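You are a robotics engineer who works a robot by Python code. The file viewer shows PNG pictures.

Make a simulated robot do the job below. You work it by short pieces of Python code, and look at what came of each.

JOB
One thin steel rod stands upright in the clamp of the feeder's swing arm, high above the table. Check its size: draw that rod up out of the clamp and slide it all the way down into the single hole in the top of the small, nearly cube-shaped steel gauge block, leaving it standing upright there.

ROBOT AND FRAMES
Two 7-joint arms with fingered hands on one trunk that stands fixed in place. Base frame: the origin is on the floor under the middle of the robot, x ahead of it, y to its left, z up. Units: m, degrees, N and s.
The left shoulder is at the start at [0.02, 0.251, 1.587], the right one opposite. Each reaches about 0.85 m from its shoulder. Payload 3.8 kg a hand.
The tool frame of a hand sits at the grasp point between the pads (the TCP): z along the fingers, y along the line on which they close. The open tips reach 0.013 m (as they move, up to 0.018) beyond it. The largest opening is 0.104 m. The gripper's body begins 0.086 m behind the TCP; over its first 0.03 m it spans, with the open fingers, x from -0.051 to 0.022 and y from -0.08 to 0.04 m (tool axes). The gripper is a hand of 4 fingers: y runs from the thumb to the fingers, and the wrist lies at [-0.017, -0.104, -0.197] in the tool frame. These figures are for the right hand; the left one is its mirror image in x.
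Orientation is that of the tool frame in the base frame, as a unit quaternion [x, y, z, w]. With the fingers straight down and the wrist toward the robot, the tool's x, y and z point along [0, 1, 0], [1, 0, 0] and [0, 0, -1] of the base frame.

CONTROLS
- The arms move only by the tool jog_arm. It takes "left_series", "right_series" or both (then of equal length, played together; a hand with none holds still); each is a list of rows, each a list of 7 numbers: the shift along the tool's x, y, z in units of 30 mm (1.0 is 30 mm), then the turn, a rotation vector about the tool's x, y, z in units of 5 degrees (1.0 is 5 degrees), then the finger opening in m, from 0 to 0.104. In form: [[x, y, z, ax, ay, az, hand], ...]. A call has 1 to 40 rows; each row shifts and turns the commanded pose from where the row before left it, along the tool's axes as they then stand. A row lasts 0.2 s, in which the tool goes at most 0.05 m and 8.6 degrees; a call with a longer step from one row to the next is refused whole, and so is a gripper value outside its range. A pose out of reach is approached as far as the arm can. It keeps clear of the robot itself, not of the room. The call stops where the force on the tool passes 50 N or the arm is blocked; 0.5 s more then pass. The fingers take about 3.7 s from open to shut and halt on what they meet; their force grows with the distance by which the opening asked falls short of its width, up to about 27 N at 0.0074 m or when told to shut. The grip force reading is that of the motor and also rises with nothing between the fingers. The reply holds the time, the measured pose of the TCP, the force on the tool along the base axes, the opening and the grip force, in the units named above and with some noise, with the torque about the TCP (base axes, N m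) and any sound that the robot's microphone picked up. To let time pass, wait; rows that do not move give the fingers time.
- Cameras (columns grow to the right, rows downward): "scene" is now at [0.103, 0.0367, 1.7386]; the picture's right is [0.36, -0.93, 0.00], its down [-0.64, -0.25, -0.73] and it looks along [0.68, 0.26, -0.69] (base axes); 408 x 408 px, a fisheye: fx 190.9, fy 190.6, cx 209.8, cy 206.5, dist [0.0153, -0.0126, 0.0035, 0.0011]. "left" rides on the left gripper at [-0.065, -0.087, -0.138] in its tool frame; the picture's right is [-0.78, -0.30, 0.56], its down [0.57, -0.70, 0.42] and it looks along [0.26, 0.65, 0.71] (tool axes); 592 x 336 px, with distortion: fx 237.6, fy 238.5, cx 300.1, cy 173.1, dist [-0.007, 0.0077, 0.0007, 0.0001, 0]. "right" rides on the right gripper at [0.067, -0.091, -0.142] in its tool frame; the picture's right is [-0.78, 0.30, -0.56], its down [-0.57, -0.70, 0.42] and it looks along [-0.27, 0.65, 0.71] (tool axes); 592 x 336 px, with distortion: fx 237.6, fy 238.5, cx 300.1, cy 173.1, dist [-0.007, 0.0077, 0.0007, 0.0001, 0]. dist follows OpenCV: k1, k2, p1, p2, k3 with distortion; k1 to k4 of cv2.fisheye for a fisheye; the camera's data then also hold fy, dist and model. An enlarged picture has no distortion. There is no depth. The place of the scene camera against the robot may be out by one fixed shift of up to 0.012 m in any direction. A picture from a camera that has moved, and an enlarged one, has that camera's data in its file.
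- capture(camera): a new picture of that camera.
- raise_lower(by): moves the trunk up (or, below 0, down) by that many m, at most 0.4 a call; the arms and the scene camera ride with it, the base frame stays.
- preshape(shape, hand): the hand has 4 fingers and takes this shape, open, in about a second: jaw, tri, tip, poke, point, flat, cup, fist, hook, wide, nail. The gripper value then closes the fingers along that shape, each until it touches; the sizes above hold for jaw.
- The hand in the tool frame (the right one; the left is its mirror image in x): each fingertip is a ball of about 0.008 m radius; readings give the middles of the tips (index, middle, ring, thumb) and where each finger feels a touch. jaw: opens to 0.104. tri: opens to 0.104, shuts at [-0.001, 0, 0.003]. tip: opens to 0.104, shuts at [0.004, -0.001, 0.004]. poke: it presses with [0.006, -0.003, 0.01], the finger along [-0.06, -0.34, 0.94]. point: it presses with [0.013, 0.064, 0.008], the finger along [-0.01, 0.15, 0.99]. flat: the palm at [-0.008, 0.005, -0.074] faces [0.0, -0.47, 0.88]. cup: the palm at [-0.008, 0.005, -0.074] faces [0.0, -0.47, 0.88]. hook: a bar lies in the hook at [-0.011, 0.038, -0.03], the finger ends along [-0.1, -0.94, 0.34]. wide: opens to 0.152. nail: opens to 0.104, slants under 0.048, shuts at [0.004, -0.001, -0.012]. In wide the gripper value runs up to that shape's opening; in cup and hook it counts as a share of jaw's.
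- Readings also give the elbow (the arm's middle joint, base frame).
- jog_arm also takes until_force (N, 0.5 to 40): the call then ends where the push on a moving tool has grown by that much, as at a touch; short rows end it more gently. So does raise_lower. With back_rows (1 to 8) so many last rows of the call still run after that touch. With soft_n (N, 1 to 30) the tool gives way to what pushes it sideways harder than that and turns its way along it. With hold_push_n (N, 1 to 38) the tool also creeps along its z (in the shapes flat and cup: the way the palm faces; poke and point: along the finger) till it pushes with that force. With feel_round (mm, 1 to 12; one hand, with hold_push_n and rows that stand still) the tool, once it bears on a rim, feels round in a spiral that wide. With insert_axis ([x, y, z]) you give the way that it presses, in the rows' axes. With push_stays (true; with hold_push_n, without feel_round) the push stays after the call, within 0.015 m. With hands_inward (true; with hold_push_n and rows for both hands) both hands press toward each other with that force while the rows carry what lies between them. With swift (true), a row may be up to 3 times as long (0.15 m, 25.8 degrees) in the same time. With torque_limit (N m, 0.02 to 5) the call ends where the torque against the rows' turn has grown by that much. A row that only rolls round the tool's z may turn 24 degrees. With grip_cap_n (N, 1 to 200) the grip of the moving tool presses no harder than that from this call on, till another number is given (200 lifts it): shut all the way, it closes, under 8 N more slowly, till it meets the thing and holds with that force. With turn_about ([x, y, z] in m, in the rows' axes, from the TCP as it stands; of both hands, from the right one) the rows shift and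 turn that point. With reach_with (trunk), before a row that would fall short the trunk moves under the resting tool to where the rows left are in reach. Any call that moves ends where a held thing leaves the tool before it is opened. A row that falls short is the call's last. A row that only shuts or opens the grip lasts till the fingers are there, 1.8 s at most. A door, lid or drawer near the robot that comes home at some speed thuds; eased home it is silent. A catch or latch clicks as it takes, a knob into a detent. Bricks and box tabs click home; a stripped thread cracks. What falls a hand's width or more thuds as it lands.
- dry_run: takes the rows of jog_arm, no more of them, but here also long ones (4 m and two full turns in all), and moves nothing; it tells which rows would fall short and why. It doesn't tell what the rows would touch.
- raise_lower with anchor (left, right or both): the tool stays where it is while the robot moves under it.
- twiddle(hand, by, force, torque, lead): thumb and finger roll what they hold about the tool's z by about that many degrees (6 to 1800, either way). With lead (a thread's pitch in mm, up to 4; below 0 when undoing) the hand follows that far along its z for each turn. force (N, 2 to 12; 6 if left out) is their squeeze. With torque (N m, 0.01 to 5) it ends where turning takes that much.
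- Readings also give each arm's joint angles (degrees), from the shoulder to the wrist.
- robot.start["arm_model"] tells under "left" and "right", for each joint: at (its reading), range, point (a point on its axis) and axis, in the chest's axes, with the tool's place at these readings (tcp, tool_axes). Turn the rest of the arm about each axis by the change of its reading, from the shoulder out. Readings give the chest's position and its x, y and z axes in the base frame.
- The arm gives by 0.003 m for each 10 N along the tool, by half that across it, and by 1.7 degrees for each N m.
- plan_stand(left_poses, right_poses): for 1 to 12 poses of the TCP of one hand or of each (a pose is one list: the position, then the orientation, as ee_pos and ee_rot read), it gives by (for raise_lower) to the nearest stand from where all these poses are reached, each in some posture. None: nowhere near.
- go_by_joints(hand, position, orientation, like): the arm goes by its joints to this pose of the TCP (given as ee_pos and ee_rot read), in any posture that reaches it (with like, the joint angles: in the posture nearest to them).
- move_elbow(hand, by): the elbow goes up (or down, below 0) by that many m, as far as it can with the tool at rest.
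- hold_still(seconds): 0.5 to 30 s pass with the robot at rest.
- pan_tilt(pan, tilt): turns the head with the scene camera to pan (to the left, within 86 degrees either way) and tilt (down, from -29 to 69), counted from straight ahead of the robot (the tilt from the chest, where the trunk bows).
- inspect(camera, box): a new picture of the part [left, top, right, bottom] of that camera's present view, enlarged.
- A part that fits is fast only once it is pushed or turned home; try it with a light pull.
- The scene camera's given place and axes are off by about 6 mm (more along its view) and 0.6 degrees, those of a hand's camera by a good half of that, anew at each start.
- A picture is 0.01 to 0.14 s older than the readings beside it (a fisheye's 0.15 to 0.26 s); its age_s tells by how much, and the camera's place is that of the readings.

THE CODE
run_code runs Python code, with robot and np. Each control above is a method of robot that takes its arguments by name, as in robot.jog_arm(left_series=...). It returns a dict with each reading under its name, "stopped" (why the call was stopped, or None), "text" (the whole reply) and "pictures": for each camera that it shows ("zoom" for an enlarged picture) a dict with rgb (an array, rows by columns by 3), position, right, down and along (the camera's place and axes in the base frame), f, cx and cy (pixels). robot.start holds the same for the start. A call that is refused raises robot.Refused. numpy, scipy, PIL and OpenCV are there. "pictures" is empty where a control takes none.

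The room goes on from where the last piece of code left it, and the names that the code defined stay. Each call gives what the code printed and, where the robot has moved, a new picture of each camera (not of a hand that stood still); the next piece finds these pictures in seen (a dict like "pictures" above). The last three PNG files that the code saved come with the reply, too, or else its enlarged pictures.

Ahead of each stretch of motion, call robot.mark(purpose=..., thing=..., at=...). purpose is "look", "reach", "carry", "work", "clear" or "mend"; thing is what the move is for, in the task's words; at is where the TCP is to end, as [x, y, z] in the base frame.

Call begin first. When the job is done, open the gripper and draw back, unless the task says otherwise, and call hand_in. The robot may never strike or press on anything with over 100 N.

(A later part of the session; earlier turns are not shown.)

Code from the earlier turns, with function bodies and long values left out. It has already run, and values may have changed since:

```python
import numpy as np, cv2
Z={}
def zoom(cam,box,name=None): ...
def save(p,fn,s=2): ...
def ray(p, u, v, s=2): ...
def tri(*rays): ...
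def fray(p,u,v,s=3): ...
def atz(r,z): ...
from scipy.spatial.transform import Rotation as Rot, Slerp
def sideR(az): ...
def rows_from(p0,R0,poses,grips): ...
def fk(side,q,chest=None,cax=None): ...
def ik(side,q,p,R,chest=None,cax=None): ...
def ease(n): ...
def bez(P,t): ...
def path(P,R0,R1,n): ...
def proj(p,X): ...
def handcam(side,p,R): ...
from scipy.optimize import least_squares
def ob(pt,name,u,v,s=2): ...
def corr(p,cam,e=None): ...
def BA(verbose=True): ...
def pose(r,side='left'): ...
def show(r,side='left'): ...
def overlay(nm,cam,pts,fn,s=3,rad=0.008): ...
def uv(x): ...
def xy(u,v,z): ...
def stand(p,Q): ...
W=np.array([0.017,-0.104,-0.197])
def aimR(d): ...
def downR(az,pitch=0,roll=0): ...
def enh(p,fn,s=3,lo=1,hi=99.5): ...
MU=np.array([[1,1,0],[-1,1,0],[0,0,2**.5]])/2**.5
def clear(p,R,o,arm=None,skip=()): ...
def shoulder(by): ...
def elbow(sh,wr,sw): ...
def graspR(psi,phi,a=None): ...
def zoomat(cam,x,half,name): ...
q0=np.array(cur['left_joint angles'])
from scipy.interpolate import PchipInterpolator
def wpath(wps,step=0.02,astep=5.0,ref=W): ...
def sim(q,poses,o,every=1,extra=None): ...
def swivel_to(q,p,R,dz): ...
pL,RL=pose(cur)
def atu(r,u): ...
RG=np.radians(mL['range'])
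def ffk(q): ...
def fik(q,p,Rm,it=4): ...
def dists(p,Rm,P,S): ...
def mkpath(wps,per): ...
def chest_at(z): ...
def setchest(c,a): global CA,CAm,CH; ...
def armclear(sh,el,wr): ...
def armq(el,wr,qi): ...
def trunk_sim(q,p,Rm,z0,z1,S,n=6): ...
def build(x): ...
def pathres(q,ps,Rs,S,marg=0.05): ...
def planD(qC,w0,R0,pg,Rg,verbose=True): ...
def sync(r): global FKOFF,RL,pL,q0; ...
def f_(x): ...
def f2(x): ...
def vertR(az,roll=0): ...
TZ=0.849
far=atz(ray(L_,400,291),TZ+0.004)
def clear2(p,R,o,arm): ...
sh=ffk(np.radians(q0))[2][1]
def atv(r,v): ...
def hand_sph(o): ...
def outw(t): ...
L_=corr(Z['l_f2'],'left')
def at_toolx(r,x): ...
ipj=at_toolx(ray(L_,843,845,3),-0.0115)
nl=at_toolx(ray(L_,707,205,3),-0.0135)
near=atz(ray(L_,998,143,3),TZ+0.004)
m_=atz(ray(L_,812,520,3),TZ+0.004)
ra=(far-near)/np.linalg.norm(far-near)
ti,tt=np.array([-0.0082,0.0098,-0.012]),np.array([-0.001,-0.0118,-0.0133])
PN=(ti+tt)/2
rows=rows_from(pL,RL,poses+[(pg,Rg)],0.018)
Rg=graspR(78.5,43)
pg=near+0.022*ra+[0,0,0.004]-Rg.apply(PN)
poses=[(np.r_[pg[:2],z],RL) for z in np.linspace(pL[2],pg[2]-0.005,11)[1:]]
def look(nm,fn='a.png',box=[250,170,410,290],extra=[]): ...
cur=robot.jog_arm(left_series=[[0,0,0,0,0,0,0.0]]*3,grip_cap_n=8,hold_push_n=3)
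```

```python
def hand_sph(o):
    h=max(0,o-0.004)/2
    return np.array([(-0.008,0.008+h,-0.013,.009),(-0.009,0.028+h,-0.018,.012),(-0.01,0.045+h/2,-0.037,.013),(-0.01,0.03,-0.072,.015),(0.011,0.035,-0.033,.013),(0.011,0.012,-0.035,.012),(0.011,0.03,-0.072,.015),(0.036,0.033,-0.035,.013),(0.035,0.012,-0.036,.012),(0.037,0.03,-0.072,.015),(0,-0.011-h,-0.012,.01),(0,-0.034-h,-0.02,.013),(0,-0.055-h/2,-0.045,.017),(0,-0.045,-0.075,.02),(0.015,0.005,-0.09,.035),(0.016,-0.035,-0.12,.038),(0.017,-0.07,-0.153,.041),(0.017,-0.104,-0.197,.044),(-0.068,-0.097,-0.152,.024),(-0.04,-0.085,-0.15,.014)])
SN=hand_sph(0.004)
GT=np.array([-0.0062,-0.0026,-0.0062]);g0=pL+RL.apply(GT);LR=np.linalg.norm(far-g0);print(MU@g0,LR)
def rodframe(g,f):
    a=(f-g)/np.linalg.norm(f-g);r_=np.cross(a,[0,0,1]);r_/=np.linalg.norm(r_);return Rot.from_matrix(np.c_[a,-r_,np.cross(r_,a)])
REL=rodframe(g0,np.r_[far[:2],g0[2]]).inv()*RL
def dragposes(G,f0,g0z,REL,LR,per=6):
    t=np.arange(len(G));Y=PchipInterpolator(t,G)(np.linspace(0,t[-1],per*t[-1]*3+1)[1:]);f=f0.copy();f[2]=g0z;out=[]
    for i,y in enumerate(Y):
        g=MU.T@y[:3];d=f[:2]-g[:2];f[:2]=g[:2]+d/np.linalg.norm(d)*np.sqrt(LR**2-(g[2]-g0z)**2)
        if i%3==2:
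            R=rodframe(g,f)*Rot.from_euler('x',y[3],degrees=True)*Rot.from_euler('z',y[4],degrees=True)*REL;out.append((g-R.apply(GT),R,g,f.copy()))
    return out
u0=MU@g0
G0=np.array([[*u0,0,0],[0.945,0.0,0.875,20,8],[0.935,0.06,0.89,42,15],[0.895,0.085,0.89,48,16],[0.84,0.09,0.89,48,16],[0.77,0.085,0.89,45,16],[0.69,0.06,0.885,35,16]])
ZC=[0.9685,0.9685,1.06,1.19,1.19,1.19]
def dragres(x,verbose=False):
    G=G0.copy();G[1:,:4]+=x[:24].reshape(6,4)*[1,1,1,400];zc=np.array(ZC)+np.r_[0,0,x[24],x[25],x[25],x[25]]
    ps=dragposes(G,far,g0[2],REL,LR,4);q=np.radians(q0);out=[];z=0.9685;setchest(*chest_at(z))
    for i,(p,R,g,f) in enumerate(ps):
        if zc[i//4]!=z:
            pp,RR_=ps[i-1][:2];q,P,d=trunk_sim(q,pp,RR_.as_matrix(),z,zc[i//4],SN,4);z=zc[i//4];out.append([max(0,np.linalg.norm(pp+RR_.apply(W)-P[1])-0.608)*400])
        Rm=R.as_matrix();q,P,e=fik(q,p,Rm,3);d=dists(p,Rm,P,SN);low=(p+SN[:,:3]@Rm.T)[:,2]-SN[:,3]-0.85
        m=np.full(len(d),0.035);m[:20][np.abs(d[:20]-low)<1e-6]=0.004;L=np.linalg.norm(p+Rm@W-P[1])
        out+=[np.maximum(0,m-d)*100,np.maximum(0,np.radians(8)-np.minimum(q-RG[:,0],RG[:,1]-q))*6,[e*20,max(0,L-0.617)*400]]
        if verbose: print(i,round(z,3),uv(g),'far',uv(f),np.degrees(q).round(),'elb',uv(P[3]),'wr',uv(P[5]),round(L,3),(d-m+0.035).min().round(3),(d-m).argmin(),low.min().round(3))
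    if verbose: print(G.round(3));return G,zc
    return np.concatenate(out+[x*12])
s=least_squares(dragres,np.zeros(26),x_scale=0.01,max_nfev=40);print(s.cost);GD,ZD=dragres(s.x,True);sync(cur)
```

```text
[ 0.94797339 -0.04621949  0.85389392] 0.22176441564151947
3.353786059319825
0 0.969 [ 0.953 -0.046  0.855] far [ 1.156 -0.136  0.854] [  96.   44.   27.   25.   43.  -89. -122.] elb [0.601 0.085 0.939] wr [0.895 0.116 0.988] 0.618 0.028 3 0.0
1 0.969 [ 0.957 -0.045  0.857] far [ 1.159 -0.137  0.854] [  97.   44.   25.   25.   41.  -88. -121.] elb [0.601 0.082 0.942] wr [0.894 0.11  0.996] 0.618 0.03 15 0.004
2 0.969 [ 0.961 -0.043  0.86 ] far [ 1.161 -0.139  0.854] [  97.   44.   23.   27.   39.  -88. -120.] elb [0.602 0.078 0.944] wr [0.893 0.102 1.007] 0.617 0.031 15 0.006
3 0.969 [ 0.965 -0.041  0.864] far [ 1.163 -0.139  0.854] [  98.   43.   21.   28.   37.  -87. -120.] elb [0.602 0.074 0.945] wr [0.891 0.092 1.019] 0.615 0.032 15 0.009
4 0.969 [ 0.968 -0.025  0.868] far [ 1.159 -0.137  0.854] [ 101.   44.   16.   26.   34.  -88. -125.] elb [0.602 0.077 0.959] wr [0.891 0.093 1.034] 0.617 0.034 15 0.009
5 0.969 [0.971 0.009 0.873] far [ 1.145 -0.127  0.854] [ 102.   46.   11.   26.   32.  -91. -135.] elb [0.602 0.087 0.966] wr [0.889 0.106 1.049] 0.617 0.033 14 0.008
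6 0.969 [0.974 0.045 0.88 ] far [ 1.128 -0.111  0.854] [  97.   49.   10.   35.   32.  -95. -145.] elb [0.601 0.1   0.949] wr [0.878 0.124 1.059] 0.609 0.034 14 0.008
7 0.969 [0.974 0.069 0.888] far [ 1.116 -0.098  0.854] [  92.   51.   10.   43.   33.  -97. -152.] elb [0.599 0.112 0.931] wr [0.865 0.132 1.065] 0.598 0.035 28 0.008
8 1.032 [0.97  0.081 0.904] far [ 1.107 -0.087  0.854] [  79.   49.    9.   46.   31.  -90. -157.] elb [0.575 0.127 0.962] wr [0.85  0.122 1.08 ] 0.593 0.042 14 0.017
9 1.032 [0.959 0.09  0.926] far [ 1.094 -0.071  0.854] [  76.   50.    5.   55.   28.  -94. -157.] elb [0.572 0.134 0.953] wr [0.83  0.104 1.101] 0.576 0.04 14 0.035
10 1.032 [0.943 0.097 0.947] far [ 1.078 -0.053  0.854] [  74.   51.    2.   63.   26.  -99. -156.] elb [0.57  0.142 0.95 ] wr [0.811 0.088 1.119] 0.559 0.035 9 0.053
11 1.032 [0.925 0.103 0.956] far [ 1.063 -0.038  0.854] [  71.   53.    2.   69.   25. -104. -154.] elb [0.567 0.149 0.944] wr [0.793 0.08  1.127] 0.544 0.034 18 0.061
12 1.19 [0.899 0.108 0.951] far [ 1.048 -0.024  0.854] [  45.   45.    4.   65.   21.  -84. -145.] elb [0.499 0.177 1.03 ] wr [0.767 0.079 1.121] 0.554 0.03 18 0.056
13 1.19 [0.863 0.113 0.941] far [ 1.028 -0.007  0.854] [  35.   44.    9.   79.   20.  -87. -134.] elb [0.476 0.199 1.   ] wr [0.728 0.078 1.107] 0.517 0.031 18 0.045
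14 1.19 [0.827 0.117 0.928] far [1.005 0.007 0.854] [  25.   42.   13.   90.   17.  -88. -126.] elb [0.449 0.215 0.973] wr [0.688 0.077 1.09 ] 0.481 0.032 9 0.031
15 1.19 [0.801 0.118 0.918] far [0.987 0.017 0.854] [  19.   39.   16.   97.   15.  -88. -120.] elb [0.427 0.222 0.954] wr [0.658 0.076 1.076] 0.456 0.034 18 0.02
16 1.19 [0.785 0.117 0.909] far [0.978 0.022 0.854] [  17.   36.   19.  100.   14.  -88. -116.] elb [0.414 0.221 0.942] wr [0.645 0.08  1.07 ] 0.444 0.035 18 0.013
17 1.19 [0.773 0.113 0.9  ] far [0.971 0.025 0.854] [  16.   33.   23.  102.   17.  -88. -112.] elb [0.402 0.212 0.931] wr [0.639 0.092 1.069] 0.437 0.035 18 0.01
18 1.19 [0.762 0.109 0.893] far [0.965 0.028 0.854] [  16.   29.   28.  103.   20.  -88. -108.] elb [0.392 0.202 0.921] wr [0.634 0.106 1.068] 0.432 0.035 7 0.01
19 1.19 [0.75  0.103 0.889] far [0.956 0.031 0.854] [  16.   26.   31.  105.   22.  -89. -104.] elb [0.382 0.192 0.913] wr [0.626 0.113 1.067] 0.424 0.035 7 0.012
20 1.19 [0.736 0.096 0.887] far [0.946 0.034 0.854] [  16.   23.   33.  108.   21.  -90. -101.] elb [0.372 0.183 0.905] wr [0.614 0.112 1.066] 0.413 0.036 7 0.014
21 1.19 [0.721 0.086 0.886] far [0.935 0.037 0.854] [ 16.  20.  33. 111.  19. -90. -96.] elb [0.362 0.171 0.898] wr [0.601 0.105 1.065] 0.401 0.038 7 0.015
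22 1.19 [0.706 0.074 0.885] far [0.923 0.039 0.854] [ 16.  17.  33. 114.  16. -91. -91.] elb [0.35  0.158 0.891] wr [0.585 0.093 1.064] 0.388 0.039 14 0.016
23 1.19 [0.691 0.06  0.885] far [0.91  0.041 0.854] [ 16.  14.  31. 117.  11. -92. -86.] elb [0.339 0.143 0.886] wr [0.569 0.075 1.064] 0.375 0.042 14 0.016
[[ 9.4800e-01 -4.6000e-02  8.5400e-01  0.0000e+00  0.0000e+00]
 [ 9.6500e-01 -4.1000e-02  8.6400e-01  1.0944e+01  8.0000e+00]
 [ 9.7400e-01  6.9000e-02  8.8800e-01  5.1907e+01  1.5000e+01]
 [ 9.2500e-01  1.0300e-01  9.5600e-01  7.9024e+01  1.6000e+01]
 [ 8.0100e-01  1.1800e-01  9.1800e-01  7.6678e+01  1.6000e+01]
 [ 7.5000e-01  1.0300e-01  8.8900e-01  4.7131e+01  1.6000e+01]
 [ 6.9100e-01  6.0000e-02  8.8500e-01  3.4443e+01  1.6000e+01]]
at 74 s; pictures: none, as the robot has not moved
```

```python
import inspect as _i
MARG=0.024
def dragres(x,verbose=False):
    G=G0.copy();G[1:,:4]+=x[:24].reshape(6,4)*[1,1,0.2,150];zc=np.array(ZC)+np.r_[0,0,x[24],x[25],x[25],x[25]]
    ps=dragposes(G,far,g0[2],REL,LR,4);q=np.radians(q0);out=[];z=0.9685;setchest(*chest_at(z))
    for i,(p,R,g,f) in enumerate(ps):
        if zc[i//4]!=z:
            pp,RR_=ps[i-1][:2];q,P,d=trunk_sim(q,pp,RR_.as_matrix(),z,zc[i//4],SN,4);z=zc[i//4];out.append([max(0,np.linalg.norm(pp+RR_.apply(W)-P[1])-0.608)*400])
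        Rm=R.as_matrix();q,P,e=fik(q,p,Rm,3);d=dists(p,Rm,P,SN);low=(p+SN[:,:3]@Rm.T)[:,2]-SN[:,3]-0.85
        m=np.full(len(d),MARG);m[20:]=0.03;m[:20][np.abs(d[:20]-low)<1e-6]=0.004;L=np.linalg.norm(p+Rm@W-P[1])
        out+=[np.maximum(0,m-d)*100,np.maximum(0,np.radians(8)-np.minimum(q-RG[:,0],RG[:,1]-q))*6,[e*20,max(0,L-0.616)*400]]
        if verbose: print(i,round(z,3),uv(g),'far',uv(f),np.degrees(q).round(),'elb',uv(P[3]),'wr',uv(P[5]),round(L,3),(d-m+MARG).min().round(3),(d-m).argmin(),low.min().round(3))
    if verbose: print(G.round(3).tolist());return G,zc
    return np.concatenate(out+[x*16])
s=least_squares(dragres,np.zeros(26),x_scale=0.01,max_nfev=40);print(s.cost);GD,ZD=dragres(s.x,True);sync(cur)
```

```text
4.699532997178364
0 0.969 [ 0.952 -0.044  0.858] far [ 1.154 -0.135  0.854] [  96.   44.   25.   28.   41.  -91. -121.] elb [0.601 0.081 0.939] wr [0.892 0.108 1.001] 0.616 0.024 0 0.004
1 0.969 [ 0.955 -0.037  0.863] far [ 1.154 -0.135  0.854] [  98.   44.   21.   27.   38.  -91. -122.] elb [0.602 0.079 0.948] wr [0.892 0.102 1.017] 0.616 0.028 15 0.008
2 0.969 [ 0.957 -0.028  0.867] far [ 1.151 -0.134  0.854] [ 100.   44.   18.   28.   36.  -91. -124.] elb [0.602 0.078 0.954] wr [0.89  0.097 1.032] 0.616 0.029 15 0.01
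3 0.969 [ 0.957 -0.017  0.872] far [ 1.147 -0.131  0.854] [  99.   44.   15.   30.   34.  -93. -125.] elb [0.602 0.078 0.953] wr [0.886 0.095 1.044] 0.614 0.028 14 0.011
4 0.969 [0.957 0.002 0.876] far [ 1.138 -0.125  0.854] [  99.   45.   13.   33.   33.  -95. -129.] elb [0.602 0.083 0.952] wr [0.882 0.101 1.054] 0.611 0.023 14 0.013
5 0.969 [0.956 0.03  0.881] far [ 1.123 -0.113  0.854] [  98.   48.   12.   35.   33.  -98. -136.] elb [0.601 0.095 0.949] wr [0.877 0.119 1.062] 0.608 0.021 14 0.014
6 0.969 [0.955 0.057 0.886] far [ 1.109 -0.1    0.854] [  95.   50.   12.   39.   34. -101. -142.] elb [0.6   0.108 0.942] wr [0.87  0.138 1.068] 0.604 0.029 14 0.015
7 0.969 [0.954 0.071 0.889] far [ 1.101 -0.091  0.854] [  92.   51.   12.   44.   35. -102. -145.] elb [0.598 0.116 0.931] wr [0.861 0.145 1.071] 0.597 0.029 28 0.016
8 1.044 [0.952 0.074 0.892] far [ 1.098 -0.088  0.854] [  78.   48.   14.   43.   35.  -91. -149.] elb [0.571 0.129 0.972] wr [0.852 0.14  1.073] 0.599 0.034 14 0.017
9 1.044 [0.948 0.076 0.895] far [ 1.095 -0.085  0.854] [  73.   48.   14.   49.   35.  -92. -147.] elb [0.567 0.132 0.957] wr [0.841 0.133 1.075] 0.588 0.03 14 0.016
10 1.044 [0.943 0.077 0.897] far [ 1.092 -0.081  0.854] [  69.   48.   15.   55.   34.  -93. -146.] elb [0.562 0.136 0.943] wr [0.83  0.127 1.076] 0.576 0.027 14 0.016
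11 1.044 [0.935 0.08  0.898] far [ 1.087 -0.076  0.854] [  66.   48.   16.   60.   34.  -94. -144.] elb [0.558 0.14  0.931] wr [0.819 0.125 1.076] 0.566 0.02 18 0.016
12 1.186 [0.904 0.086 0.897] far [ 1.068 -0.058  0.854] [  45.   40.   18.   57.   32.  -75. -141.] elb [0.493 0.163 1.011] wr [0.782 0.122 1.075] 0.574 0.011 18 0.015
13 1.186 [0.848 0.094 0.896] far [ 1.028 -0.028  0.854] [  30.   37.   23.   80.   29.  -81. -126.] elb [0.452 0.189 0.964] wr [0.721 0.115 1.072] 0.514 0.014 9 0.012
14 1.186 [0.793 0.102 0.894] far [ 0.984 -0.003  0.854] [  20.   33.   26.   96.   25.  -86. -116.] elb [0.415 0.204 0.933] wr [0.664 0.11  1.069] 0.459 0.022 18 0.01
15 1.186 [0.769 0.105 0.893] far [0.964 0.008 0.854] [  16.   31.   28.  102.   23.  -87. -113.] elb [0.397 0.209 0.922] wr [0.639 0.109 1.066] 0.435 0.027 18 0.009
16 1.186 [0.769 0.105 0.892] far [0.964 0.007 0.854] [  16.   31.   28.  102.   24.  -87. -112.] elb [0.396 0.207 0.921] wr [0.64  0.111 1.066] 0.436 0.026 18 0.009
17 1.186 [0.769 0.103 0.891] far [0.965 0.007 0.854] [  17.   30.   30.  101.   25.  -88. -112.] elb [0.397 0.204 0.921] wr [0.643 0.116 1.067] 0.438 0.025 18 0.011
18 1.186 [0.769 0.101 0.89 ] far [0.966 0.007 0.854] [  18.   29.   31.  101.   27.  -88. -111.] elb [0.399 0.199 0.921] wr [0.647 0.122 1.069] 0.442 0.024 18 0.013
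19 1.186 [0.769 0.098 0.889] far [0.967 0.006 0.854] [  19.   29.   32.  100.   28.  -88. -110.] elb [0.4   0.194 0.92 ] wr [0.65  0.126 1.069] 0.444 0.024 18 0.015
20 1.186 [0.762 0.093 0.888] far [0.964 0.008 0.854] [  19.   27.   33.  101.   28.  -89. -107.] elb [0.396 0.188 0.916] wr [0.645 0.124 1.069] 0.439 0.023 7 0.016
21 1.186 [0.744 0.086 0.887] far [0.951 0.013 0.854] [  18.   24.   34.  105.   25.  -90. -102.] elb [0.383 0.18  0.907] wr [0.627 0.116 1.068] 0.423 0.025 7 0.016
22 1.186 [0.719 0.077 0.886] far [0.93  0.019 0.854] [ 16.  20.  34. 111.  22. -91. -97.] elb [0.364 0.17  0.895] wr [0.6   0.105 1.066] 0.398 0.036 1 0.016
23 1.186 [0.689 0.066 0.885] far [0.905 0.024 0.854] [ 14.  16.  33. 118.  18. -93. -91.] elb [0.341 0.159 0.883] wr [0.57  0.092 1.064] 0.371 0.036 1 0.016
[[0.948, -0.046, 0.854, 0.0, 0.0], [0.957, -0.017, 0.872, 21.093, 8.0], [0.954, 0.071, 0.889, 43.343, 15.0], [0.935, 0.08, 0.898, 54.644, 16.0], [0.769, 0.105, 0.893, 56.078, 16.0], [0.769, 0.098, 0.889, 44.9, 16.0], [0.689, 0.066, 0.885, 34.929, 16.0]]
at 74 s; pictures: none, as the robot has not moved
```

```python
psD=dragposes(GD[:3],far,g0[2],REL,LR,9);poses=[p[:2] for p in psD];rows=rows_from(pL,RL,poses,0.0)
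d=robot.dry_run(left_series=rows);print(d['text'])
robot.mark(purpose='mend',thing='steel rod',at=[float(v) for v in xy(0.53,0.0,0.855)])
cur=robot.jog_arm(left_series=rows[:9]);sync(cur);show(cur)
g_,f_=psD[8][2:];near0,ra0=near,ra;ra=(f_-g_)/np.linalg.norm(f_-g_);near=pL+RL.apply(GT)-0.027*ra
look('l_f5',box=[200,150,450,336])
```

```text
every row is in reach
left fingertips at the last pose, as now bent (base frame): [[0.62, 0.714, 0.885], [0.606, 0.697, 0.927], [0.615, 0.692, 0.945], [0.624, 0.727, 0.899]]
time_s: 76.5
left_ee_pos: [0.697, 0.6654, 0.8691]
left_ee_rot: [0.921, 0.14, 0.333, -0.145]
left_contact_force: [0.9, 0.0, -0.6]
left_moment: [0.0, 0.04, 0.0]
left_gripper_width: 0.0002
left_grasp_force: 7.8
left_shape: nail
left_fingertips: [[-0.0087, 0.0043, -0.0127], [0.0109, -0.0024, -0.0543], [0.0303, -0.0069, -0.0617], [-0.0014, -0.0072, -0.0134]]
left_joint angles: [99.2, 44.1, 15.1, 30.3, 33.9, -93.0, -125.4]
left_elbow: [0.364, 0.4805, 0.9557]
left joints allow a turn about the tool's z of: [0.0, -240.0]
trunk travel left (down, up): [-0.12, 0.636]
chest position: [0.1241, 0.0009, 0.9685]
chest axes: [[0.9472, -0.0002, -0.3206], [0.0, 1.0, -0.0007], [0.3206, 0.0007, 0.9472]]
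head pan, tilt: [30.1, 9.9]
stopped in row 9 (left hand): the held thing left the tool; the commanded pose is now the measured one
l_f5 {'position': array([0.5408, 0.6871, 0.9434]), 'right': array([-0.3593,  0.3437, -0.8676]), 'down': array([0.4152, 0.8915, 0.1812]), 'along': array([ 0.8358, -0.2951, -0.463 ]), 'f': 428.6, 'cx': 250.9, 'cy': 41.6, 'age_s': 0.046} (335, 592, 3)
[array([ 0.9477, -0.0208,  0.872 ]), array([ 0.9565, -0.0133,  0.8793])]
at 77 s; pictures: scene, left, a.png
```

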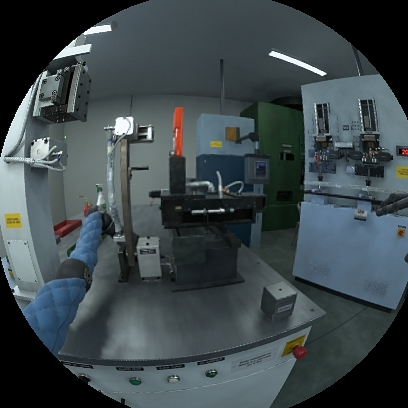

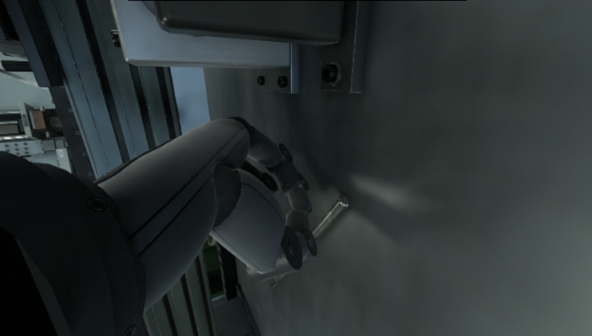

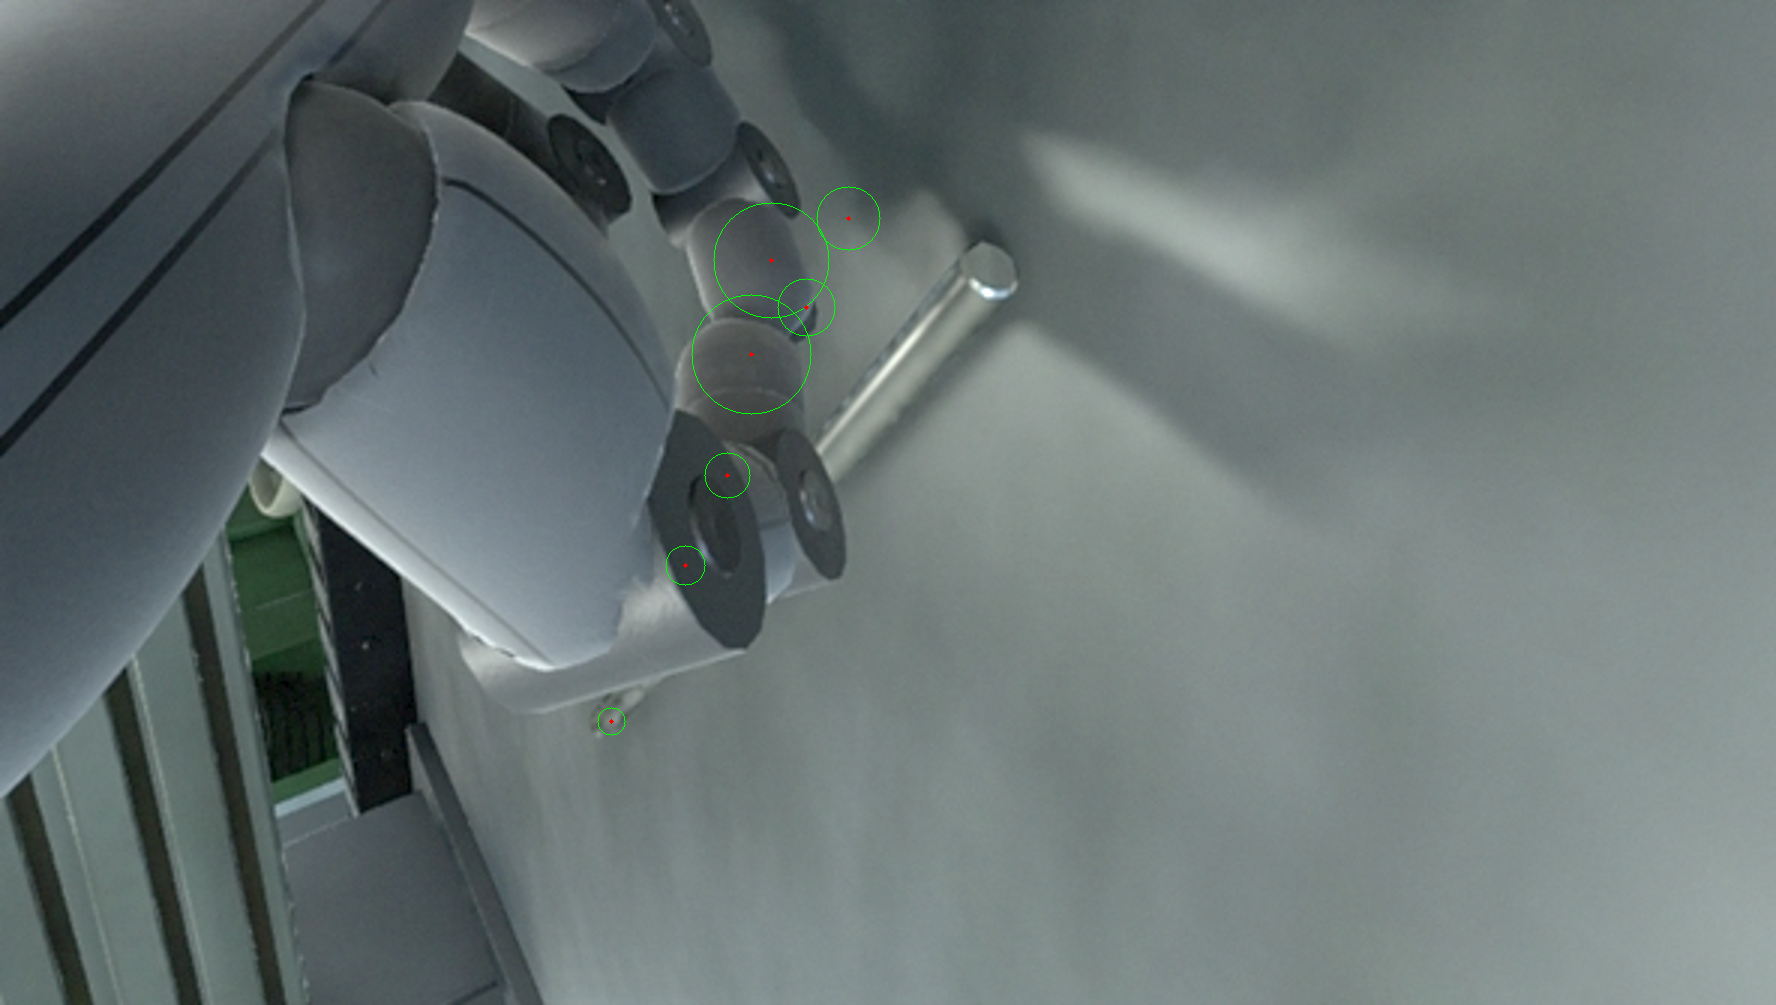

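```python
L_=corr(Z['l_f5'],'left');TZ=0.8497
n2=atz(ray(L_,990,269,3),TZ+0.004);m2=atz(ray(L_,835,458,3),TZ+0.004);f2=atz(ray(L_,600,722,3),TZ+0.004)
print(uv(near0),uv(n2),uv(m2),uv(f2),np.linalg.norm(f2-n2),'expected if held',uv(near))
print(cur['text'][-600:])
enh(zoom('left',[250,180,380,300],'l_f6'),'a.png',3)
```

```text
[ 0.923 -0.036  0.853] [0.942 0.003 0.854] [ 0.993 -0.029  0.854] [ 1.15  -0.135  0.854] 0.24979321447949704 expected if held [ 0.933 -0.003  0.872]
w
right_fingertips: [[0.012, 0.0592, 0.0029], [-0.0109, 0.06, 0.0041], [-0.0347, 0.0597, -0.0001], [0.0003, -0.0601, 0.0009]]
right_joint angles: [163.9, 46.8, -136.7, 92.4, -163.7, -29.2, -74.9]
right_elbow: [0.2884, -0.4729, 1.146]
left joints allow a turn about the tool's z of: [0.0, -240.0]
trunk travel left (down, up): [-0.12, 0.636]
chest position: [0.1241, 0.0009, 0.9685]
chest axes: [[0.9472, -0.0002, -0.3206], [0.0, 1.0, -0.0007], [0.3206, 0.0007, 0.9472]]
head pan, tilt: [30.1, 9.9]
stopped in row 9 (left hand): the held thing left the tool; the commanded pose is now the measured one
l_f6 {'position': array([0.5409, 0.687 , 0.9433]), 'right': array([-0.3592,  0.3434, -0.8677]), 'down': array([0.4153, 0.8916, 0.1809]), 'along': array([ 0.8358, -0.2953, -0.4629]), 'f': 664.7, 'cx': 254.2, 'cy': -19.4, 'age_s': 0.054} (335, 592, 3)
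at 77 s; pictures: a.png
```

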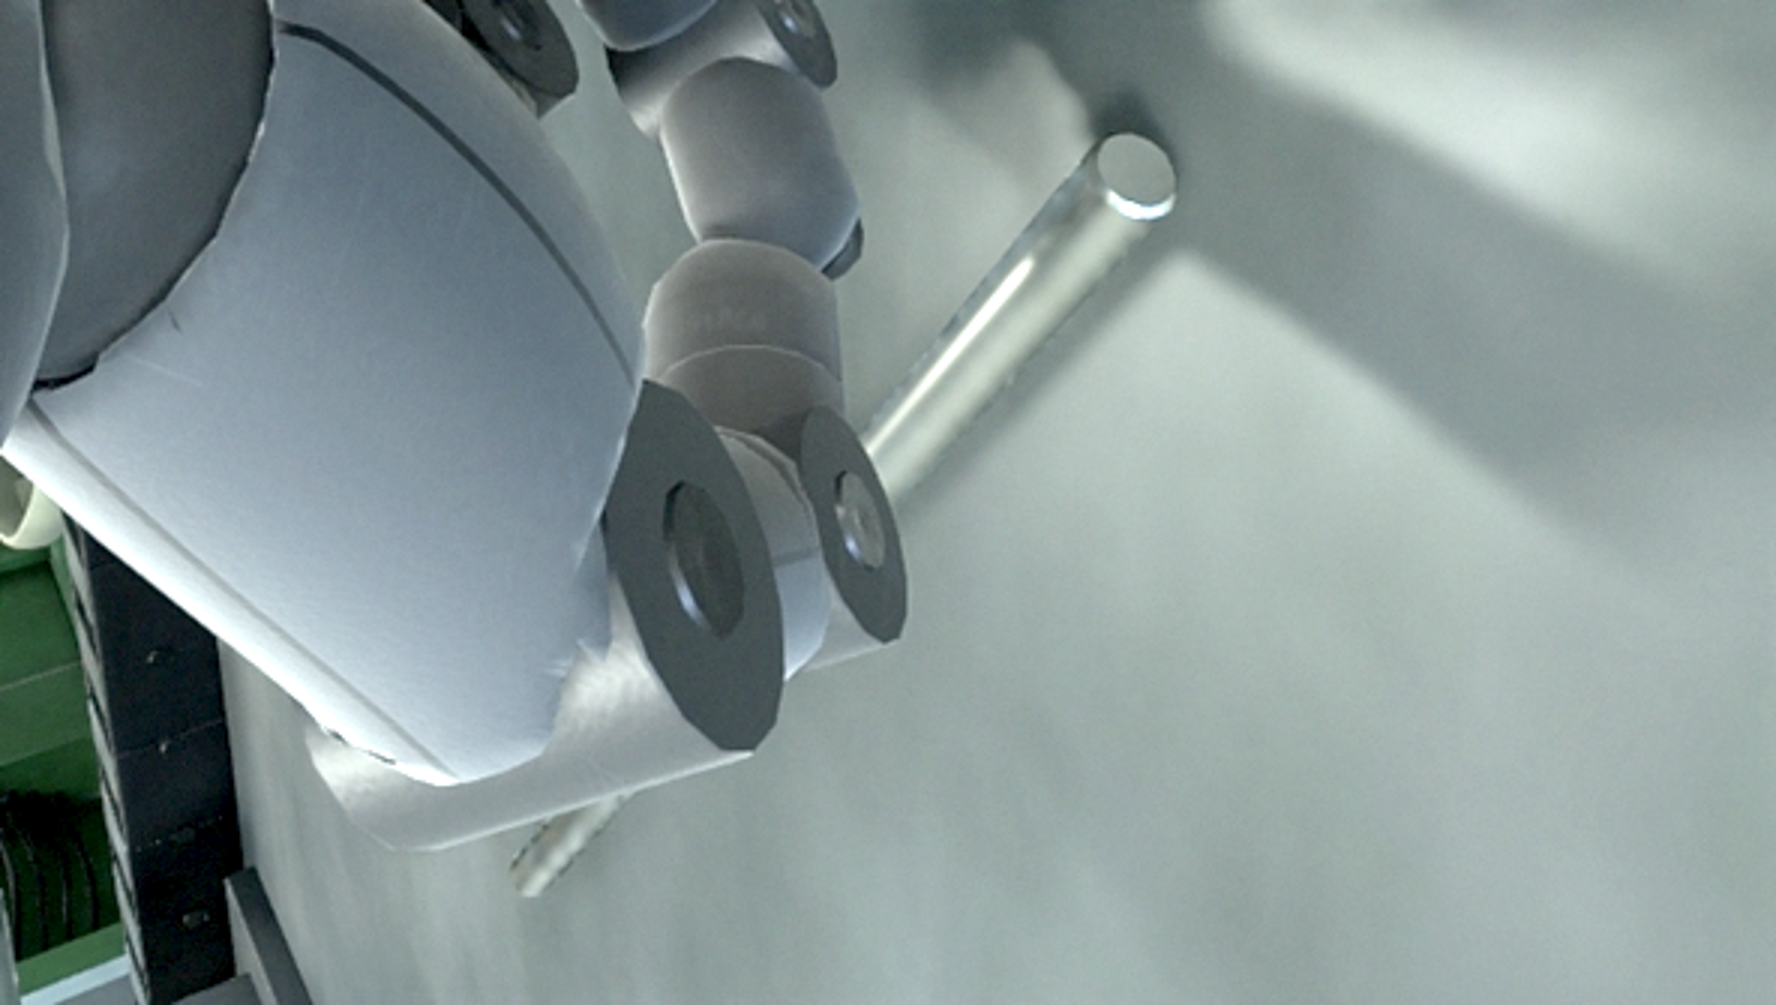

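```python
near,far=n2,f2;ra=(far-near)/np.linalg.norm(far-near);print(np.degrees(np.arctan2(ra[1],ra[0])))
def levelR(az,psi=78.5,phi=43): return graspR(psi,phi,np.array([np.cos(np.radians(az)),np.sin(np.radians(az)),0]))
g0=near+0.03*ra;u0=MU@g0;print(u0)
G0=np.array([[u0[0],u0[1],42],[0.955,0.03,58],[0.915,0.08,70],[0.84,0.095,73],[0.76,0.09,73],[0.67,0.065,72],[0.58,0.04,68]])
def gposes(G,per):
    t=np.arange(len(G));Y=PchipInterpolator(t,G)(np.linspace(0,t[-1],per*t[-1]+1)[1:]);out=[]
    for y in Y:
        R=levelR(y[2]);out.append((xy(y[0],y[1],TZ+0.0042)-R.apply(GT),R))
    return out
R0_=levelR(42);p0_=xy(u0[0],u0[1],TZ+0.0042)-R0_.apply(GT)
pre_=path([pL,pL+[0,0,0.01],p0_+[0,0,0.025]],RL,R0_,8)
def dr2(x,verbose=False):
    G=G0.copy();G[1:,1]+=x[:6];G[1:,2]+=x[6:12]*300;G[1,0]+=x[14];z1,z2=1.09+x[12],1.2+x[13]
    q=np.radians(q0);setchest(cur['chest position'],cur['chest axes']);out=[]
    def step(p,R,tag):
        nonlocal q
        Rm=R.as_matrix();q,P,e=fik(q,p,Rm,4);d=dists(p,Rm,P,SN);low=(p+SN[:,:3]@Rm.T)[:,2]-SN[:,3]-0.85
        m=np.full(len(d),0.03);m[20:]=0.035;m[:20][np.abs(d[:20]-low)<1e-6]=-0.01;L=np.linalg.norm(p+Rm@W-P[1])
        out.extend([np.maximum(0,m-d)*100,np.maximum(0,np.radians(8)-np.minimum(q-RG[:,0],RG[:,1]-q))*6,[e*20,max(0,L-0.61)*500]])
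        if verbose: print(tag,uv(p+Rm@GT),np.degrees(q).round(),'elb',uv(P[3]),'wr',uv(P[5]),round(L,3),(d-m+.03).min().round(3),(d-m).argmin(),clear(p,R,0.004,skip=('table',)))
    for p,R in pre_[1::2]: step(p,R,'pre')
    for z in np.linspace(0.9685,z1,4)[1:]: setchest(*chest_at(z));step(*pre_[-1],'up')
    step(p0_,R0_,'grip');ps=gposes(G,4)
    for p,R in ps[:4]: step(p,R,'a')
    for z in np.linspace(z1,z2,4)[1:]: setchest(*chest_at(z));step(*ps[3],'up')
    for p,R in ps[4:]: step(p,R,'b')
    if verbose: print(G.round(3).tolist(),z1,z2);return G,z1,z2
    return np.concatenate(out+[x*16])
s=least_squares(dr2,np.zeros(15),x_scale=0.01,max_nfev=30);print(s.cost);GD,Z1,Z2=dr2(s.x,True);sync(cur)
```

```text
11.35941456697402
[ 0.96740779 -0.01364959  0.8537    ]
1371.6702862954485
pre [ 0.956 -0.017  0.873] [  95.   44.   19.   36.   36.  -93. -120.] elb [0.6   0.079 0.935] wr [0.88  0.102 1.038] 0.608 0.028 14 (0.028, 'h14', 'bear')
pre [ 0.959 -0.016  0.877] [  90.   43.   24.   42.   38.  -91. -112.] elb [0.598 0.079 0.914] wr [0.872 0.111 1.03 ] 0.599 0.013 28 (0.03, 'h15', 'bear')
pre [ 0.963 -0.015  0.879] [  86.   42.   29.   47.   38.  -88. -106.] elb [0.595 0.078 0.897] wr [0.865 0.119 1.019] 0.592 -0.004 28 (0.033, 'h15', 'bear')
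pre [ 0.967 -0.014  0.879] [  84.   41.   32.   50.   39.  -86. -102.] elb [0.593 0.076 0.887] wr [0.861 0.123 1.01 ] 0.588 -0.014 28 (0.035, 'h15', 'bear')
up [ 0.967 -0.014  0.879] [  80.   40.   33.   44.   39.  -80. -106.] elb [0.578 0.084 0.921] wr [0.861 0.123 1.01 ] 0.597 0.02 28 (0.035, 'h15', 'bear')
up [ 0.967 -0.014  0.879] [  79.   40.   33.   34.   39.  -73. -113.] elb [0.567 0.095 0.966] wr [0.861 0.123 1.01 ] 0.61 0.035 15 (0.035, 'h15', 'bear')
up [ 0.967 -0.014  0.879] [ 169.   72.   15.    2.   23.  -10. -172.] elb [0.552 0.179 1.14 ] wr [0.849 0.213 1.154] 0.625 -0.03 35 (0.035, 'h15', 'bear')
grip [ 0.967 -0.014  0.854] [ 170.  147.   74.    2.  164. -115.  172.] elb [ 0.378 -0.17   1.156] wr [ 0.473 -0.451  1.194] 0.629 0.032 15 (0.032, 'h15', 'bear')
a [ 0.966 -0.003  0.854] [  44.  147.   15.  144.   84. -115.   21.] elb [0.55  0.055 1.16 ] wr [0.823 0.01  1.273] 0.618 -0.043 37 (0.032, 'h15', 'bear')
a [0.964 0.007 0.854] [ 15. 102.  -6.  79.  38.  -3.  24.] elb [0.417 0.31  0.897] wr [0.565 0.051 0.871] 0.606 -0.022 37 (0.031, 'h15', 'bear')
a [0.96  0.019 0.854] [-64. 122.  22.  46.  45.  26.  32.] elb [0.555 0.184 1.115] wr [0.823 0.134 0.993] 0.595 0.006 32 (0.032, 'h15', 'bear')
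a [0.955 0.03  0.854] [-60. 119.  23.  52.  46.  19.  29.] elb [0.553 0.193 1.114] wr [0.815 0.132 0.985] 0.584 0.002 32 (0.033, 'h14', 'bear')
up [0.955 0.03  0.854] [-66. 121.  28.  45.  53.  22.  24.] elb [0.549 0.184 1.145] wr [0.822 0.125 1.039] 0.599 0.01 32 (0.033, 'h14', 'bear')
up [0.955 0.03  0.854] [-66. 120.  28.  48.  64.  23.  12.] elb [0.543 0.171 1.194] wr [0.827 0.111 1.123] 0.617 -0.018 31 (0.033, 'h14', 'bear')
up [0.955 0.03  0.854] [-66. 116.  23.  64.  82.  24. -11.] elb [0.536 0.144 1.247] wr [0.816 0.059 1.186] 0.636 -0.054 32 (0.033, 'h14', 'bear')
b [0.949 0.043 0.854] [-66. 118.  18.  65.  93.  25. -15.] elb [0.536 0.142 1.246] wr [0.816 0.066 1.173] 0.624 -0.054 32 (0.032, 'h14', 'bear')
b [0.939 0.058 0.854] [-66. 121.  15.  59. 102.  25. -16.] elb [0.536 0.161 1.241] wr [0.811 0.097 1.143] 0.61 -0.052 32 (0.033, 'h14', 'bear')
b [0.928 0.071 0.854] [-66. 124.  12.  55. 111.  25. -18.] elb [0.535 0.179 1.235] wr [0.795 0.12  1.1  ] 0.596 -0.032 32 (0.029, 'h17', 'col')
b [0.915 0.08  0.854] [-66. 126.   9.  57. 119.  26. -22.] elb [0.534 0.189 1.232] wr [0.772 0.136 1.06 ] 0.582 -0.013 32 (0.026, 'h17', 'col')
b [0.9   0.086 0.854] [-66. 125.   7.  62. 127.  27. -30.] elb [0.533 0.192 1.231] wr [0.752 0.141 1.034] 0.566 -0.001 32 (0.023, 'h17', 'col')
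b [0.881 0.09  0.854] [-66. 125.   4.  68. 134.  30. -38.] elb [0.533 0.195 1.23 ] wr [0.729 0.147 1.009] 0.548 0.006 33 (0.021, 'h17', 'col')
b [0.86  0.094 0.854] [-66. 124.   0.  75. 139.  33. -44.] elb [0.532 0.199 1.23 ] wr [0.699 0.156 0.985] 0.528 0.003 34 (0.02, 'h17', 'col')
b [0.84  0.095 0.854] [-62. 124.  -3.  81. 143.  36. -49.] elb [0.53  0.205 1.24 ] wr [0.679 0.157 0.985] 0.51 0.007 34 (0.019, 'h17', 'col')
b [0.821 0.094 0.854] [-59. 124.  -6.  87. 145.  39. -52.] elb [0.528 0.208 1.249] wr [0.659 0.157 0.985] 0.492 0.011 35 (0.02, 'h17', 'col')
b [0.801 0.093 0.854] [-56. 124.  -8.  92. 147.  43. -55.] elb [0.526 0.211 1.256] wr [0.64  0.156 0.985] 0.474 0.018 36 (0.022, 'h17', 'col')
b [0.781 0.092 0.854] [-54. 124. -10.  97. 149.  46. -57.] elb [0.524 0.213 1.263] wr [0.62  0.154 0.985] 0.456 0.028 36 (0.028, 'h2', 'bear')
b [0.76  0.09  0.854] [-52. 124. -12. 102. 150.  50. -59.] elb [0.523 0.215 1.268] wr [0.599 0.152 0.985] 0.438 0.039 11 (0.027, 'h2', 'foot')
b [0.738 0.086 0.854] [-51. 124. -13. 106. 152.  53. -62.] elb [0.522 0.214 1.272] wr [0.577 0.149 0.985] 0.419 0.039 11 (0.024, 'h2', 'foot')
b [0.716 0.08  0.854] [-51. 125. -14. 111. 153.  57. -64.] elb [0.522 0.212 1.274] wr [0.555 0.143 0.985] 0.4 0.039 11 (0.028, 'h2', 'foot')
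b [0.693 0.072 0.854] [-51. 125. -13. 115. 154.  61. -66.] elb [0.522 0.209 1.275] wr [0.532 0.136 0.985] 0.381 0.039 11 (0.043, 'h2', 'foot')
b [0.67  0.065 0.854] [-52. 126. -13. 120. 155.  65. -68.] elb [0.523 0.207 1.274] wr [0.51  0.13  0.985] 0.363 0.039 11 (0.06, 'h1', 'foot')
b [0.648 0.059 0.854] [-53. 126. -12. 124. 156.  69. -70.] elb [0.524 0.204 1.272] wr [0.488 0.126 0.985] 0.346 0.039 11 (0.071, 'h12', 'colplate')
b [0.625 0.053 0.854] [-54. 126. -11. 127. 156.  73. -72.] elb [0.526 0.202 1.267] wr [0.467 0.122 0.985] 0.329 0.024 18 (0.082, 'h12', 'colplate')
b [0.602 0.046 0.854] [-56. 126.  -9. 131. 155.  77. -74.] elb [0.527 0.199 1.262] wr [0.446 0.119 0.985] 0.314 0.031 18 (0.096, 'h12', 'colplate')
b [0.58  0.04  0.854] [-59. 126.  -7. 134. 155.  81. -76.] elb [0.53  0.195 1.254] wr [0.425 0.116 0.985] 0.299 0.039 11 (0.113, 'h12', 'colplate')
[[0.967, -0.014, 42.0], [0.955, 0.03, 58.0], [0.915, 0.08, 70.0], [0.84, 0.095, 73.071], [0.76, 0.09, 73.0], [0.67, 0.065, 72.001], [0.58, 0.04, 68.0]] 1.0899999975886712 1.2024843619604442
at 77 s; pictures: none, as the robot has not moved
```

```python
g0=near+0.025*ra;u0=MU@g0
G0=np.array([[u0[0],u0[1],46],[0.95,0.035,62],[0.91,0.08,73],[0.84,0.09,76],[0.76,0.088,76],[0.67,0.065,72],[0.585,0.04,68]])
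R0_=levelR(46);p0_=xy(u0[0],u0[1],TZ+0.0042)-R0_.apply(GT)
w0=pL+RL.apply(W);w1=p0_+[0,0,0.10]+R0_.apply(W)
pre_=[(w-R.apply(W),R) for w,R in path([w0,w1],RL,R0_,8)]
def dr3(x): return dr2(x+X0_)
X0_=np.zeros(15);X0_[12]=-0.03;X0_[13]=-0.05
s=least_squares(dr3,np.zeros(15),x_scale=0.01,max_nfev=30);print(s.cost);GD,Z1,Z2=dr2(s.x+X0_,True);sync(cur)
```

```text
8.580076381553923
pre [ 0.957 -0.018  0.887] [  97.   44.   18.   36.   35.  -93. -118.] elb [0.601 0.078 0.942] wr [0.878 0.099 1.052] 0.608 0.029 14 (0.029, 'h14', 'bear')
pre [ 0.959 -0.018  0.911] [  95.   43.   21.   43.   35.  -92. -109.] elb [0.6   0.075 0.933] wr [0.867 0.106 1.064] 0.599 0.032 28 (0.035, 'h3', 'drive')
pre [ 0.961 -0.015  0.937] [  94.   42.   24.   48.   35.  -90. -100.] elb [0.599 0.073 0.928] wr [0.856 0.113 1.077] 0.591 0.027 28 (0.045, 'h3', 'drive')
pre [ 0.963 -0.011  0.954] [ 94.  41.  26.  51.  34. -88. -94.] elb [0.599 0.071 0.926] wr [0.848 0.118 1.085] 0.585 0.025 28 (0.059, 'h3', 'drive')
up [ 0.963 -0.011  0.954] [ 87.  40.  28.  49.  34. -84. -97.] elb [0.585 0.078 0.949] wr [0.848 0.118 1.085] 0.589 0.047 32 (0.059, 'h3', 'drive')
up [ 0.963 -0.011  0.954] [  82.   39.   30.   44.   34.  -78. -101.] elb [0.571 0.086 0.978] wr [0.848 0.118 1.085] 0.596 0.053 33 (0.059, 'h3', 'drive')
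up [ 0.963 -0.011  0.954] [  80.   38.   31.   37.   35.  -72. -105.] elb [0.558 0.096 1.015] wr [0.848 0.118 1.085] 0.607 0.058 33 (0.059, 'h3', 'drive')
grip [ 0.963 -0.011  0.854] [  72.   37.   36.   30.   40.  -64. -116.] elb [0.549 0.101 0.98 ] wr [0.848 0.118 0.985] 0.614 0.025 15 (0.025, 'h15', 'bear')
a [0.96  0.003 0.854] [  68.   37.   37.   36.   40.  -65. -113.] elb [0.544 0.104 0.965] wr [0.842 0.129 0.985] 0.607 0.03 15 (0.03, 'h15', 'bear')
a [0.955 0.017 0.854] [  64.   36.   38.   43.   40.  -67. -109.] elb [0.537 0.106 0.948] wr [0.832 0.138 0.985] 0.598 0.031 14 (0.031, 'h14', 'bear')
a [0.95  0.029 0.854] [  60.   35.   40.   50.   39.  -67. -105.] elb [0.529 0.107 0.93 ] wr [0.82  0.144 0.985] 0.587 0.029 28 (0.03, 'h14', 'bear')
a [0.944 0.041 0.854] [  56.   33.   41.   56.   37.  -67. -100.] elb [0.52  0.108 0.914] wr [0.808 0.147 0.985] 0.575 0.013 28 (0.03, 'h17', 'col')
up [0.944 0.041 0.854] [  55.   33.   42.   50.   38.  -63. -104.] elb [0.514 0.112 0.943] wr [0.808 0.147 0.985] 0.586 0.03 17 (0.03, 'h17', 'col')
up [0.944 0.041 0.854] [  55.   33.   42.   43.   39.  -58. -109.] elb [0.51  0.116 0.977] wr [0.808 0.147 0.985] 0.598 0.03 17 (0.03, 'h17', 'col')
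up [0.944 0.041 0.854] [  57.   34.   43.   32.   41.  -52. -117.] elb [0.511 0.124 1.019] wr [0.808 0.147 0.985] 0.612 0.03 17 (0.03, 'h17', 'col')
b [0.938 0.053 0.854] [  51.   31.   43.   43.   38.  -52. -108.] elb [0.495 0.12  0.99 ] wr [0.793 0.147 0.985] 0.598 0.029 17 (0.029, 'h17', 'col')
b [0.93  0.064 0.854] [ 46.  28.  44.  53.  32. -50. -98.] elb [0.478 0.114 0.967] wr [0.776 0.142 0.985] 0.581 0.03 14 (0.03, 'h14', 'bear')
b [0.921 0.074 0.854] [ 43.  24.  45.  61.  24. -49. -88.] elb [0.462 0.105 0.949] wr [0.758 0.132 0.985] 0.564 0.03 14 (0.03, 'h14', 'bear')
b [0.91  0.082 0.854] [ 42.  20.  46.  67.  15. -48. -79.] elb [0.448 0.092 0.936] wr [0.742 0.121 0.985] 0.549 0.03 14 (0.03, 'h14', 'bear')
b [0.896 0.089 0.854] [ 42.  15.  48.  73.   4. -47. -71.] elb [0.433 0.072 0.926] wr [0.724 0.105 0.985] 0.533 0.028 28 (0.029, 'h14', 'bear')
b [0.879 0.095 0.854] [ 42.  10.  51.  79. -10. -46. -63.] elb [0.417 0.045 0.921] wr [0.706 0.086 0.985] 0.518 0.028 28 (0.03, 'h14', 'bear')
b [0.859 0.1   0.854] [ 43.   4.  53.  83. -20. -45. -56.] elb [0.402 0.021 0.919] wr [0.689 0.07  0.985] 0.503 0.028 17 (0.028, 'h17', 'hose')
b [0.84  0.102 0.854] [ 43.   1.  54.  88. -24. -46. -54.] elb [0.386 0.008 0.914] wr [0.671 0.064 0.985] 0.488 0.029 30 (0.03, 'h17', 'hose')
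b [0.821 0.101 0.854] [ 40.  -1.  54.  93. -22. -48. -56.] elb [0.37  0.006 0.905] wr [0.652 0.065 0.985] 0.47 0.027 31 (0.031, 'h14', 'bear')
b [0.801 0.1   0.854] [ 37.  -3.  53.  98. -19. -50. -58.] elb [0.353 0.008 0.895] wr [0.631 0.069 0.985] 0.451 0.025 31 (0.03, 'h3', 'bear')
b [0.781 0.097 0.854] [ 34.  -5.  53. 104. -15. -53. -61.] elb [0.335 0.013 0.885] wr [0.61  0.074 0.985] 0.43 0.026 32 (0.028, 'h3', 'bear')
b [0.76  0.095 0.854] [ 30.  -7.  52. 109. -10. -55. -63.] elb [0.316 0.019 0.876] wr [0.588 0.08  0.985] 0.41 0.028 32 (0.031, 'h3', 'bear')
b [0.738 0.09  0.854] [ 25.  -7.  51. 114.  -3. -58. -67.] elb [0.297 0.035 0.865] wr [0.565 0.091 0.985] 0.389 0.031 33 (0.029, 'h2', 'foot')
b [0.715 0.082 0.854] [ 19.  -6.  50. 118.   9. -63. -72.] elb [0.28  0.061 0.854] wr [0.545 0.109 0.985] 0.369 0.034 33 (0.025, 'h2', 'foot')
b [0.692 0.073 0.854] [ 14.  -4.  49. 122.  19. -66. -76.] elb [0.265 0.087 0.847] wr [0.528 0.125 0.985] 0.354 0.039 11 (0.04, 'h2', 'foot')
b [0.67  0.065 0.854] [ 11.  -5.  49. 125.  24. -68. -78.] elb [0.249 0.099 0.844] wr [0.51  0.13  0.985] 0.339 0.039 11 (0.06, 'h1', 'foot')
b [0.648 0.058 0.854] [  8.  -7.  48. 129.  26. -69. -79.] elb [0.229 0.101 0.843] wr [0.491 0.129 0.985] 0.322 0.039 11 (0.071, 'h12', 'colplate')
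b [0.627 0.052 0.854] [  5.  -9.  47. 132.  27. -70. -79.] elb [0.21  0.101 0.843] wr [0.472 0.127 0.985] 0.307 0.024 18 (0.08, 'h12', 'colplate')
b [0.606 0.046 0.854] [  3. -12.  46. 135.  28. -70. -80.] elb [0.189 0.1   0.845] wr [0.452 0.124 0.985] 0.291 0.029 18 (0.093, 'h12', 'colplate')
b [0.585 0.04  0.854] [  0. -15.  45. 139.  27. -69. -81.] elb [0.167 0.096 0.848] wr [0.432 0.12  0.985] 0.275 0.039 11 (0.108, 'h12', 'colplate')
[[0.963, -0.011, 46.0], [0.944, 0.041, 56.296], [0.91, 0.082, 81.084], [0.84, 0.102, 106.842], [0.76, 0.095, 99.132], [0.67, 0.065, 71.773], [0.585, 0.04, 66.756]] 1.0851530381603935 1.1696493423800651
at 77 s; pictures: none, as the robot has not moved
```

```python
robot.mark(purpose='mend',thing='steel rod',at=[float(v) for v in p0_])
cur=robot.jog_arm(left_series=rows_from(pL,RL,pre_,np.linspace(0.006,0.023,8)));print(cur['stopped'],uv(cur['left_elbow']))
cur=robot.raise_lower(by=0.11,anchor='left');sync(cur);print(cur['stopped'],cur['chest position'],uv(cur['left_elbow']),cur['left_fingertips'])
mid=(np.array(cur['left_fingertips'][0])+cur['left_fingertips'][3])/2
pgr=np.r_[g0[:2],TZ+0.0098]-R0_.apply(mid)
poses=path([pL,pgr+[0,0,0.016]],RL,R0_,8);rows=rows_from(pL,RL,poses+[(pgr,R0_)],0.023);d=robot.dry_run(left_series=rows);print(d['text'])
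if 'every row' in d['text']:
    cur=robot.jog_arm(left_series=rows[:-1]);sync(cur);show(cur);print(pL-pgr);look('l_g1')
```

```text
None [0.596 0.074 0.927]
None [0.0766, 0.0019, 1.0784] [0.555 0.099 1.008] [[-0.0092, 0.0183, -0.0111], [0.011, -0.0043, -0.0463], [0.0304, -0.0072, -0.0537], [-0.0001, -0.0188, -0.0137]]
every row is in reach
left fingertips at the last pose, as now bent (base frame): [[0.701, 0.659, 0.861], [0.672, 0.673, 0.895], [0.673, 0.684, 0.913], [0.676, 0.69, 0.861]]
time_s: 84.7
left_ee_pos: [0.6978, 0.6825, 0.8708]
left_ee_rot: [0.837, 0.396, 0.372, -0.058]
left_contact_force: [0.2, 0.3, 0.4]
left_moment: [0.01, -0.01, -0.01]
left_gripper_width: 0.0223
left_grasp_force: 0.0
left_shape: nail
left_fingertips: [[-0.0092, 0.0183, -0.0111], [0.011, -0.0043, -0.0463], [0.0304, -0.0072, -0.0537], [-0.0001, -0.0188, -0.0137]]
left_joint angles: [71.9, 37.5, 35.2, 34.7, 39.3, -66.8, -112.3]
left_elbow: [0.3179, 0.4627, 0.9752]
left joints allow a turn about the tool's z of: [10.0, -180.0]
trunk travel left (down, up): [-0.23, 0.526]
chest position: [0.0763, 0.0019, 1.0784]
chest axes: [[0.9806, -0.0001, -0.1963], [0.0, 1.0, -0.0007], [0.1963, 0.0007, 0.9806]]
head pan, tilt: [30.1, 9.9]
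[-0.00026924  0.00153324  0.01702926]
l_g1 {'position': array([0.5299, 0.6467, 0.9079]), 'right': array([-0.2041, -0.0643, -0.9768]), 'down': array([-0.0149,  0.998 , -0.0626]), 'along': array([ 0.9789,  0.0018, -0.2045]), 'f': 664.2, 'cx': 212.2, 'cy': 8.8, 'age_s': 0.031} (335, 592, 3)
[array([ 0.9621, -0.0287,  0.8762]), array([0.9662, 0.0094, 0.8768])]
at 85 s; pictures: scene, right, left, a.png
```

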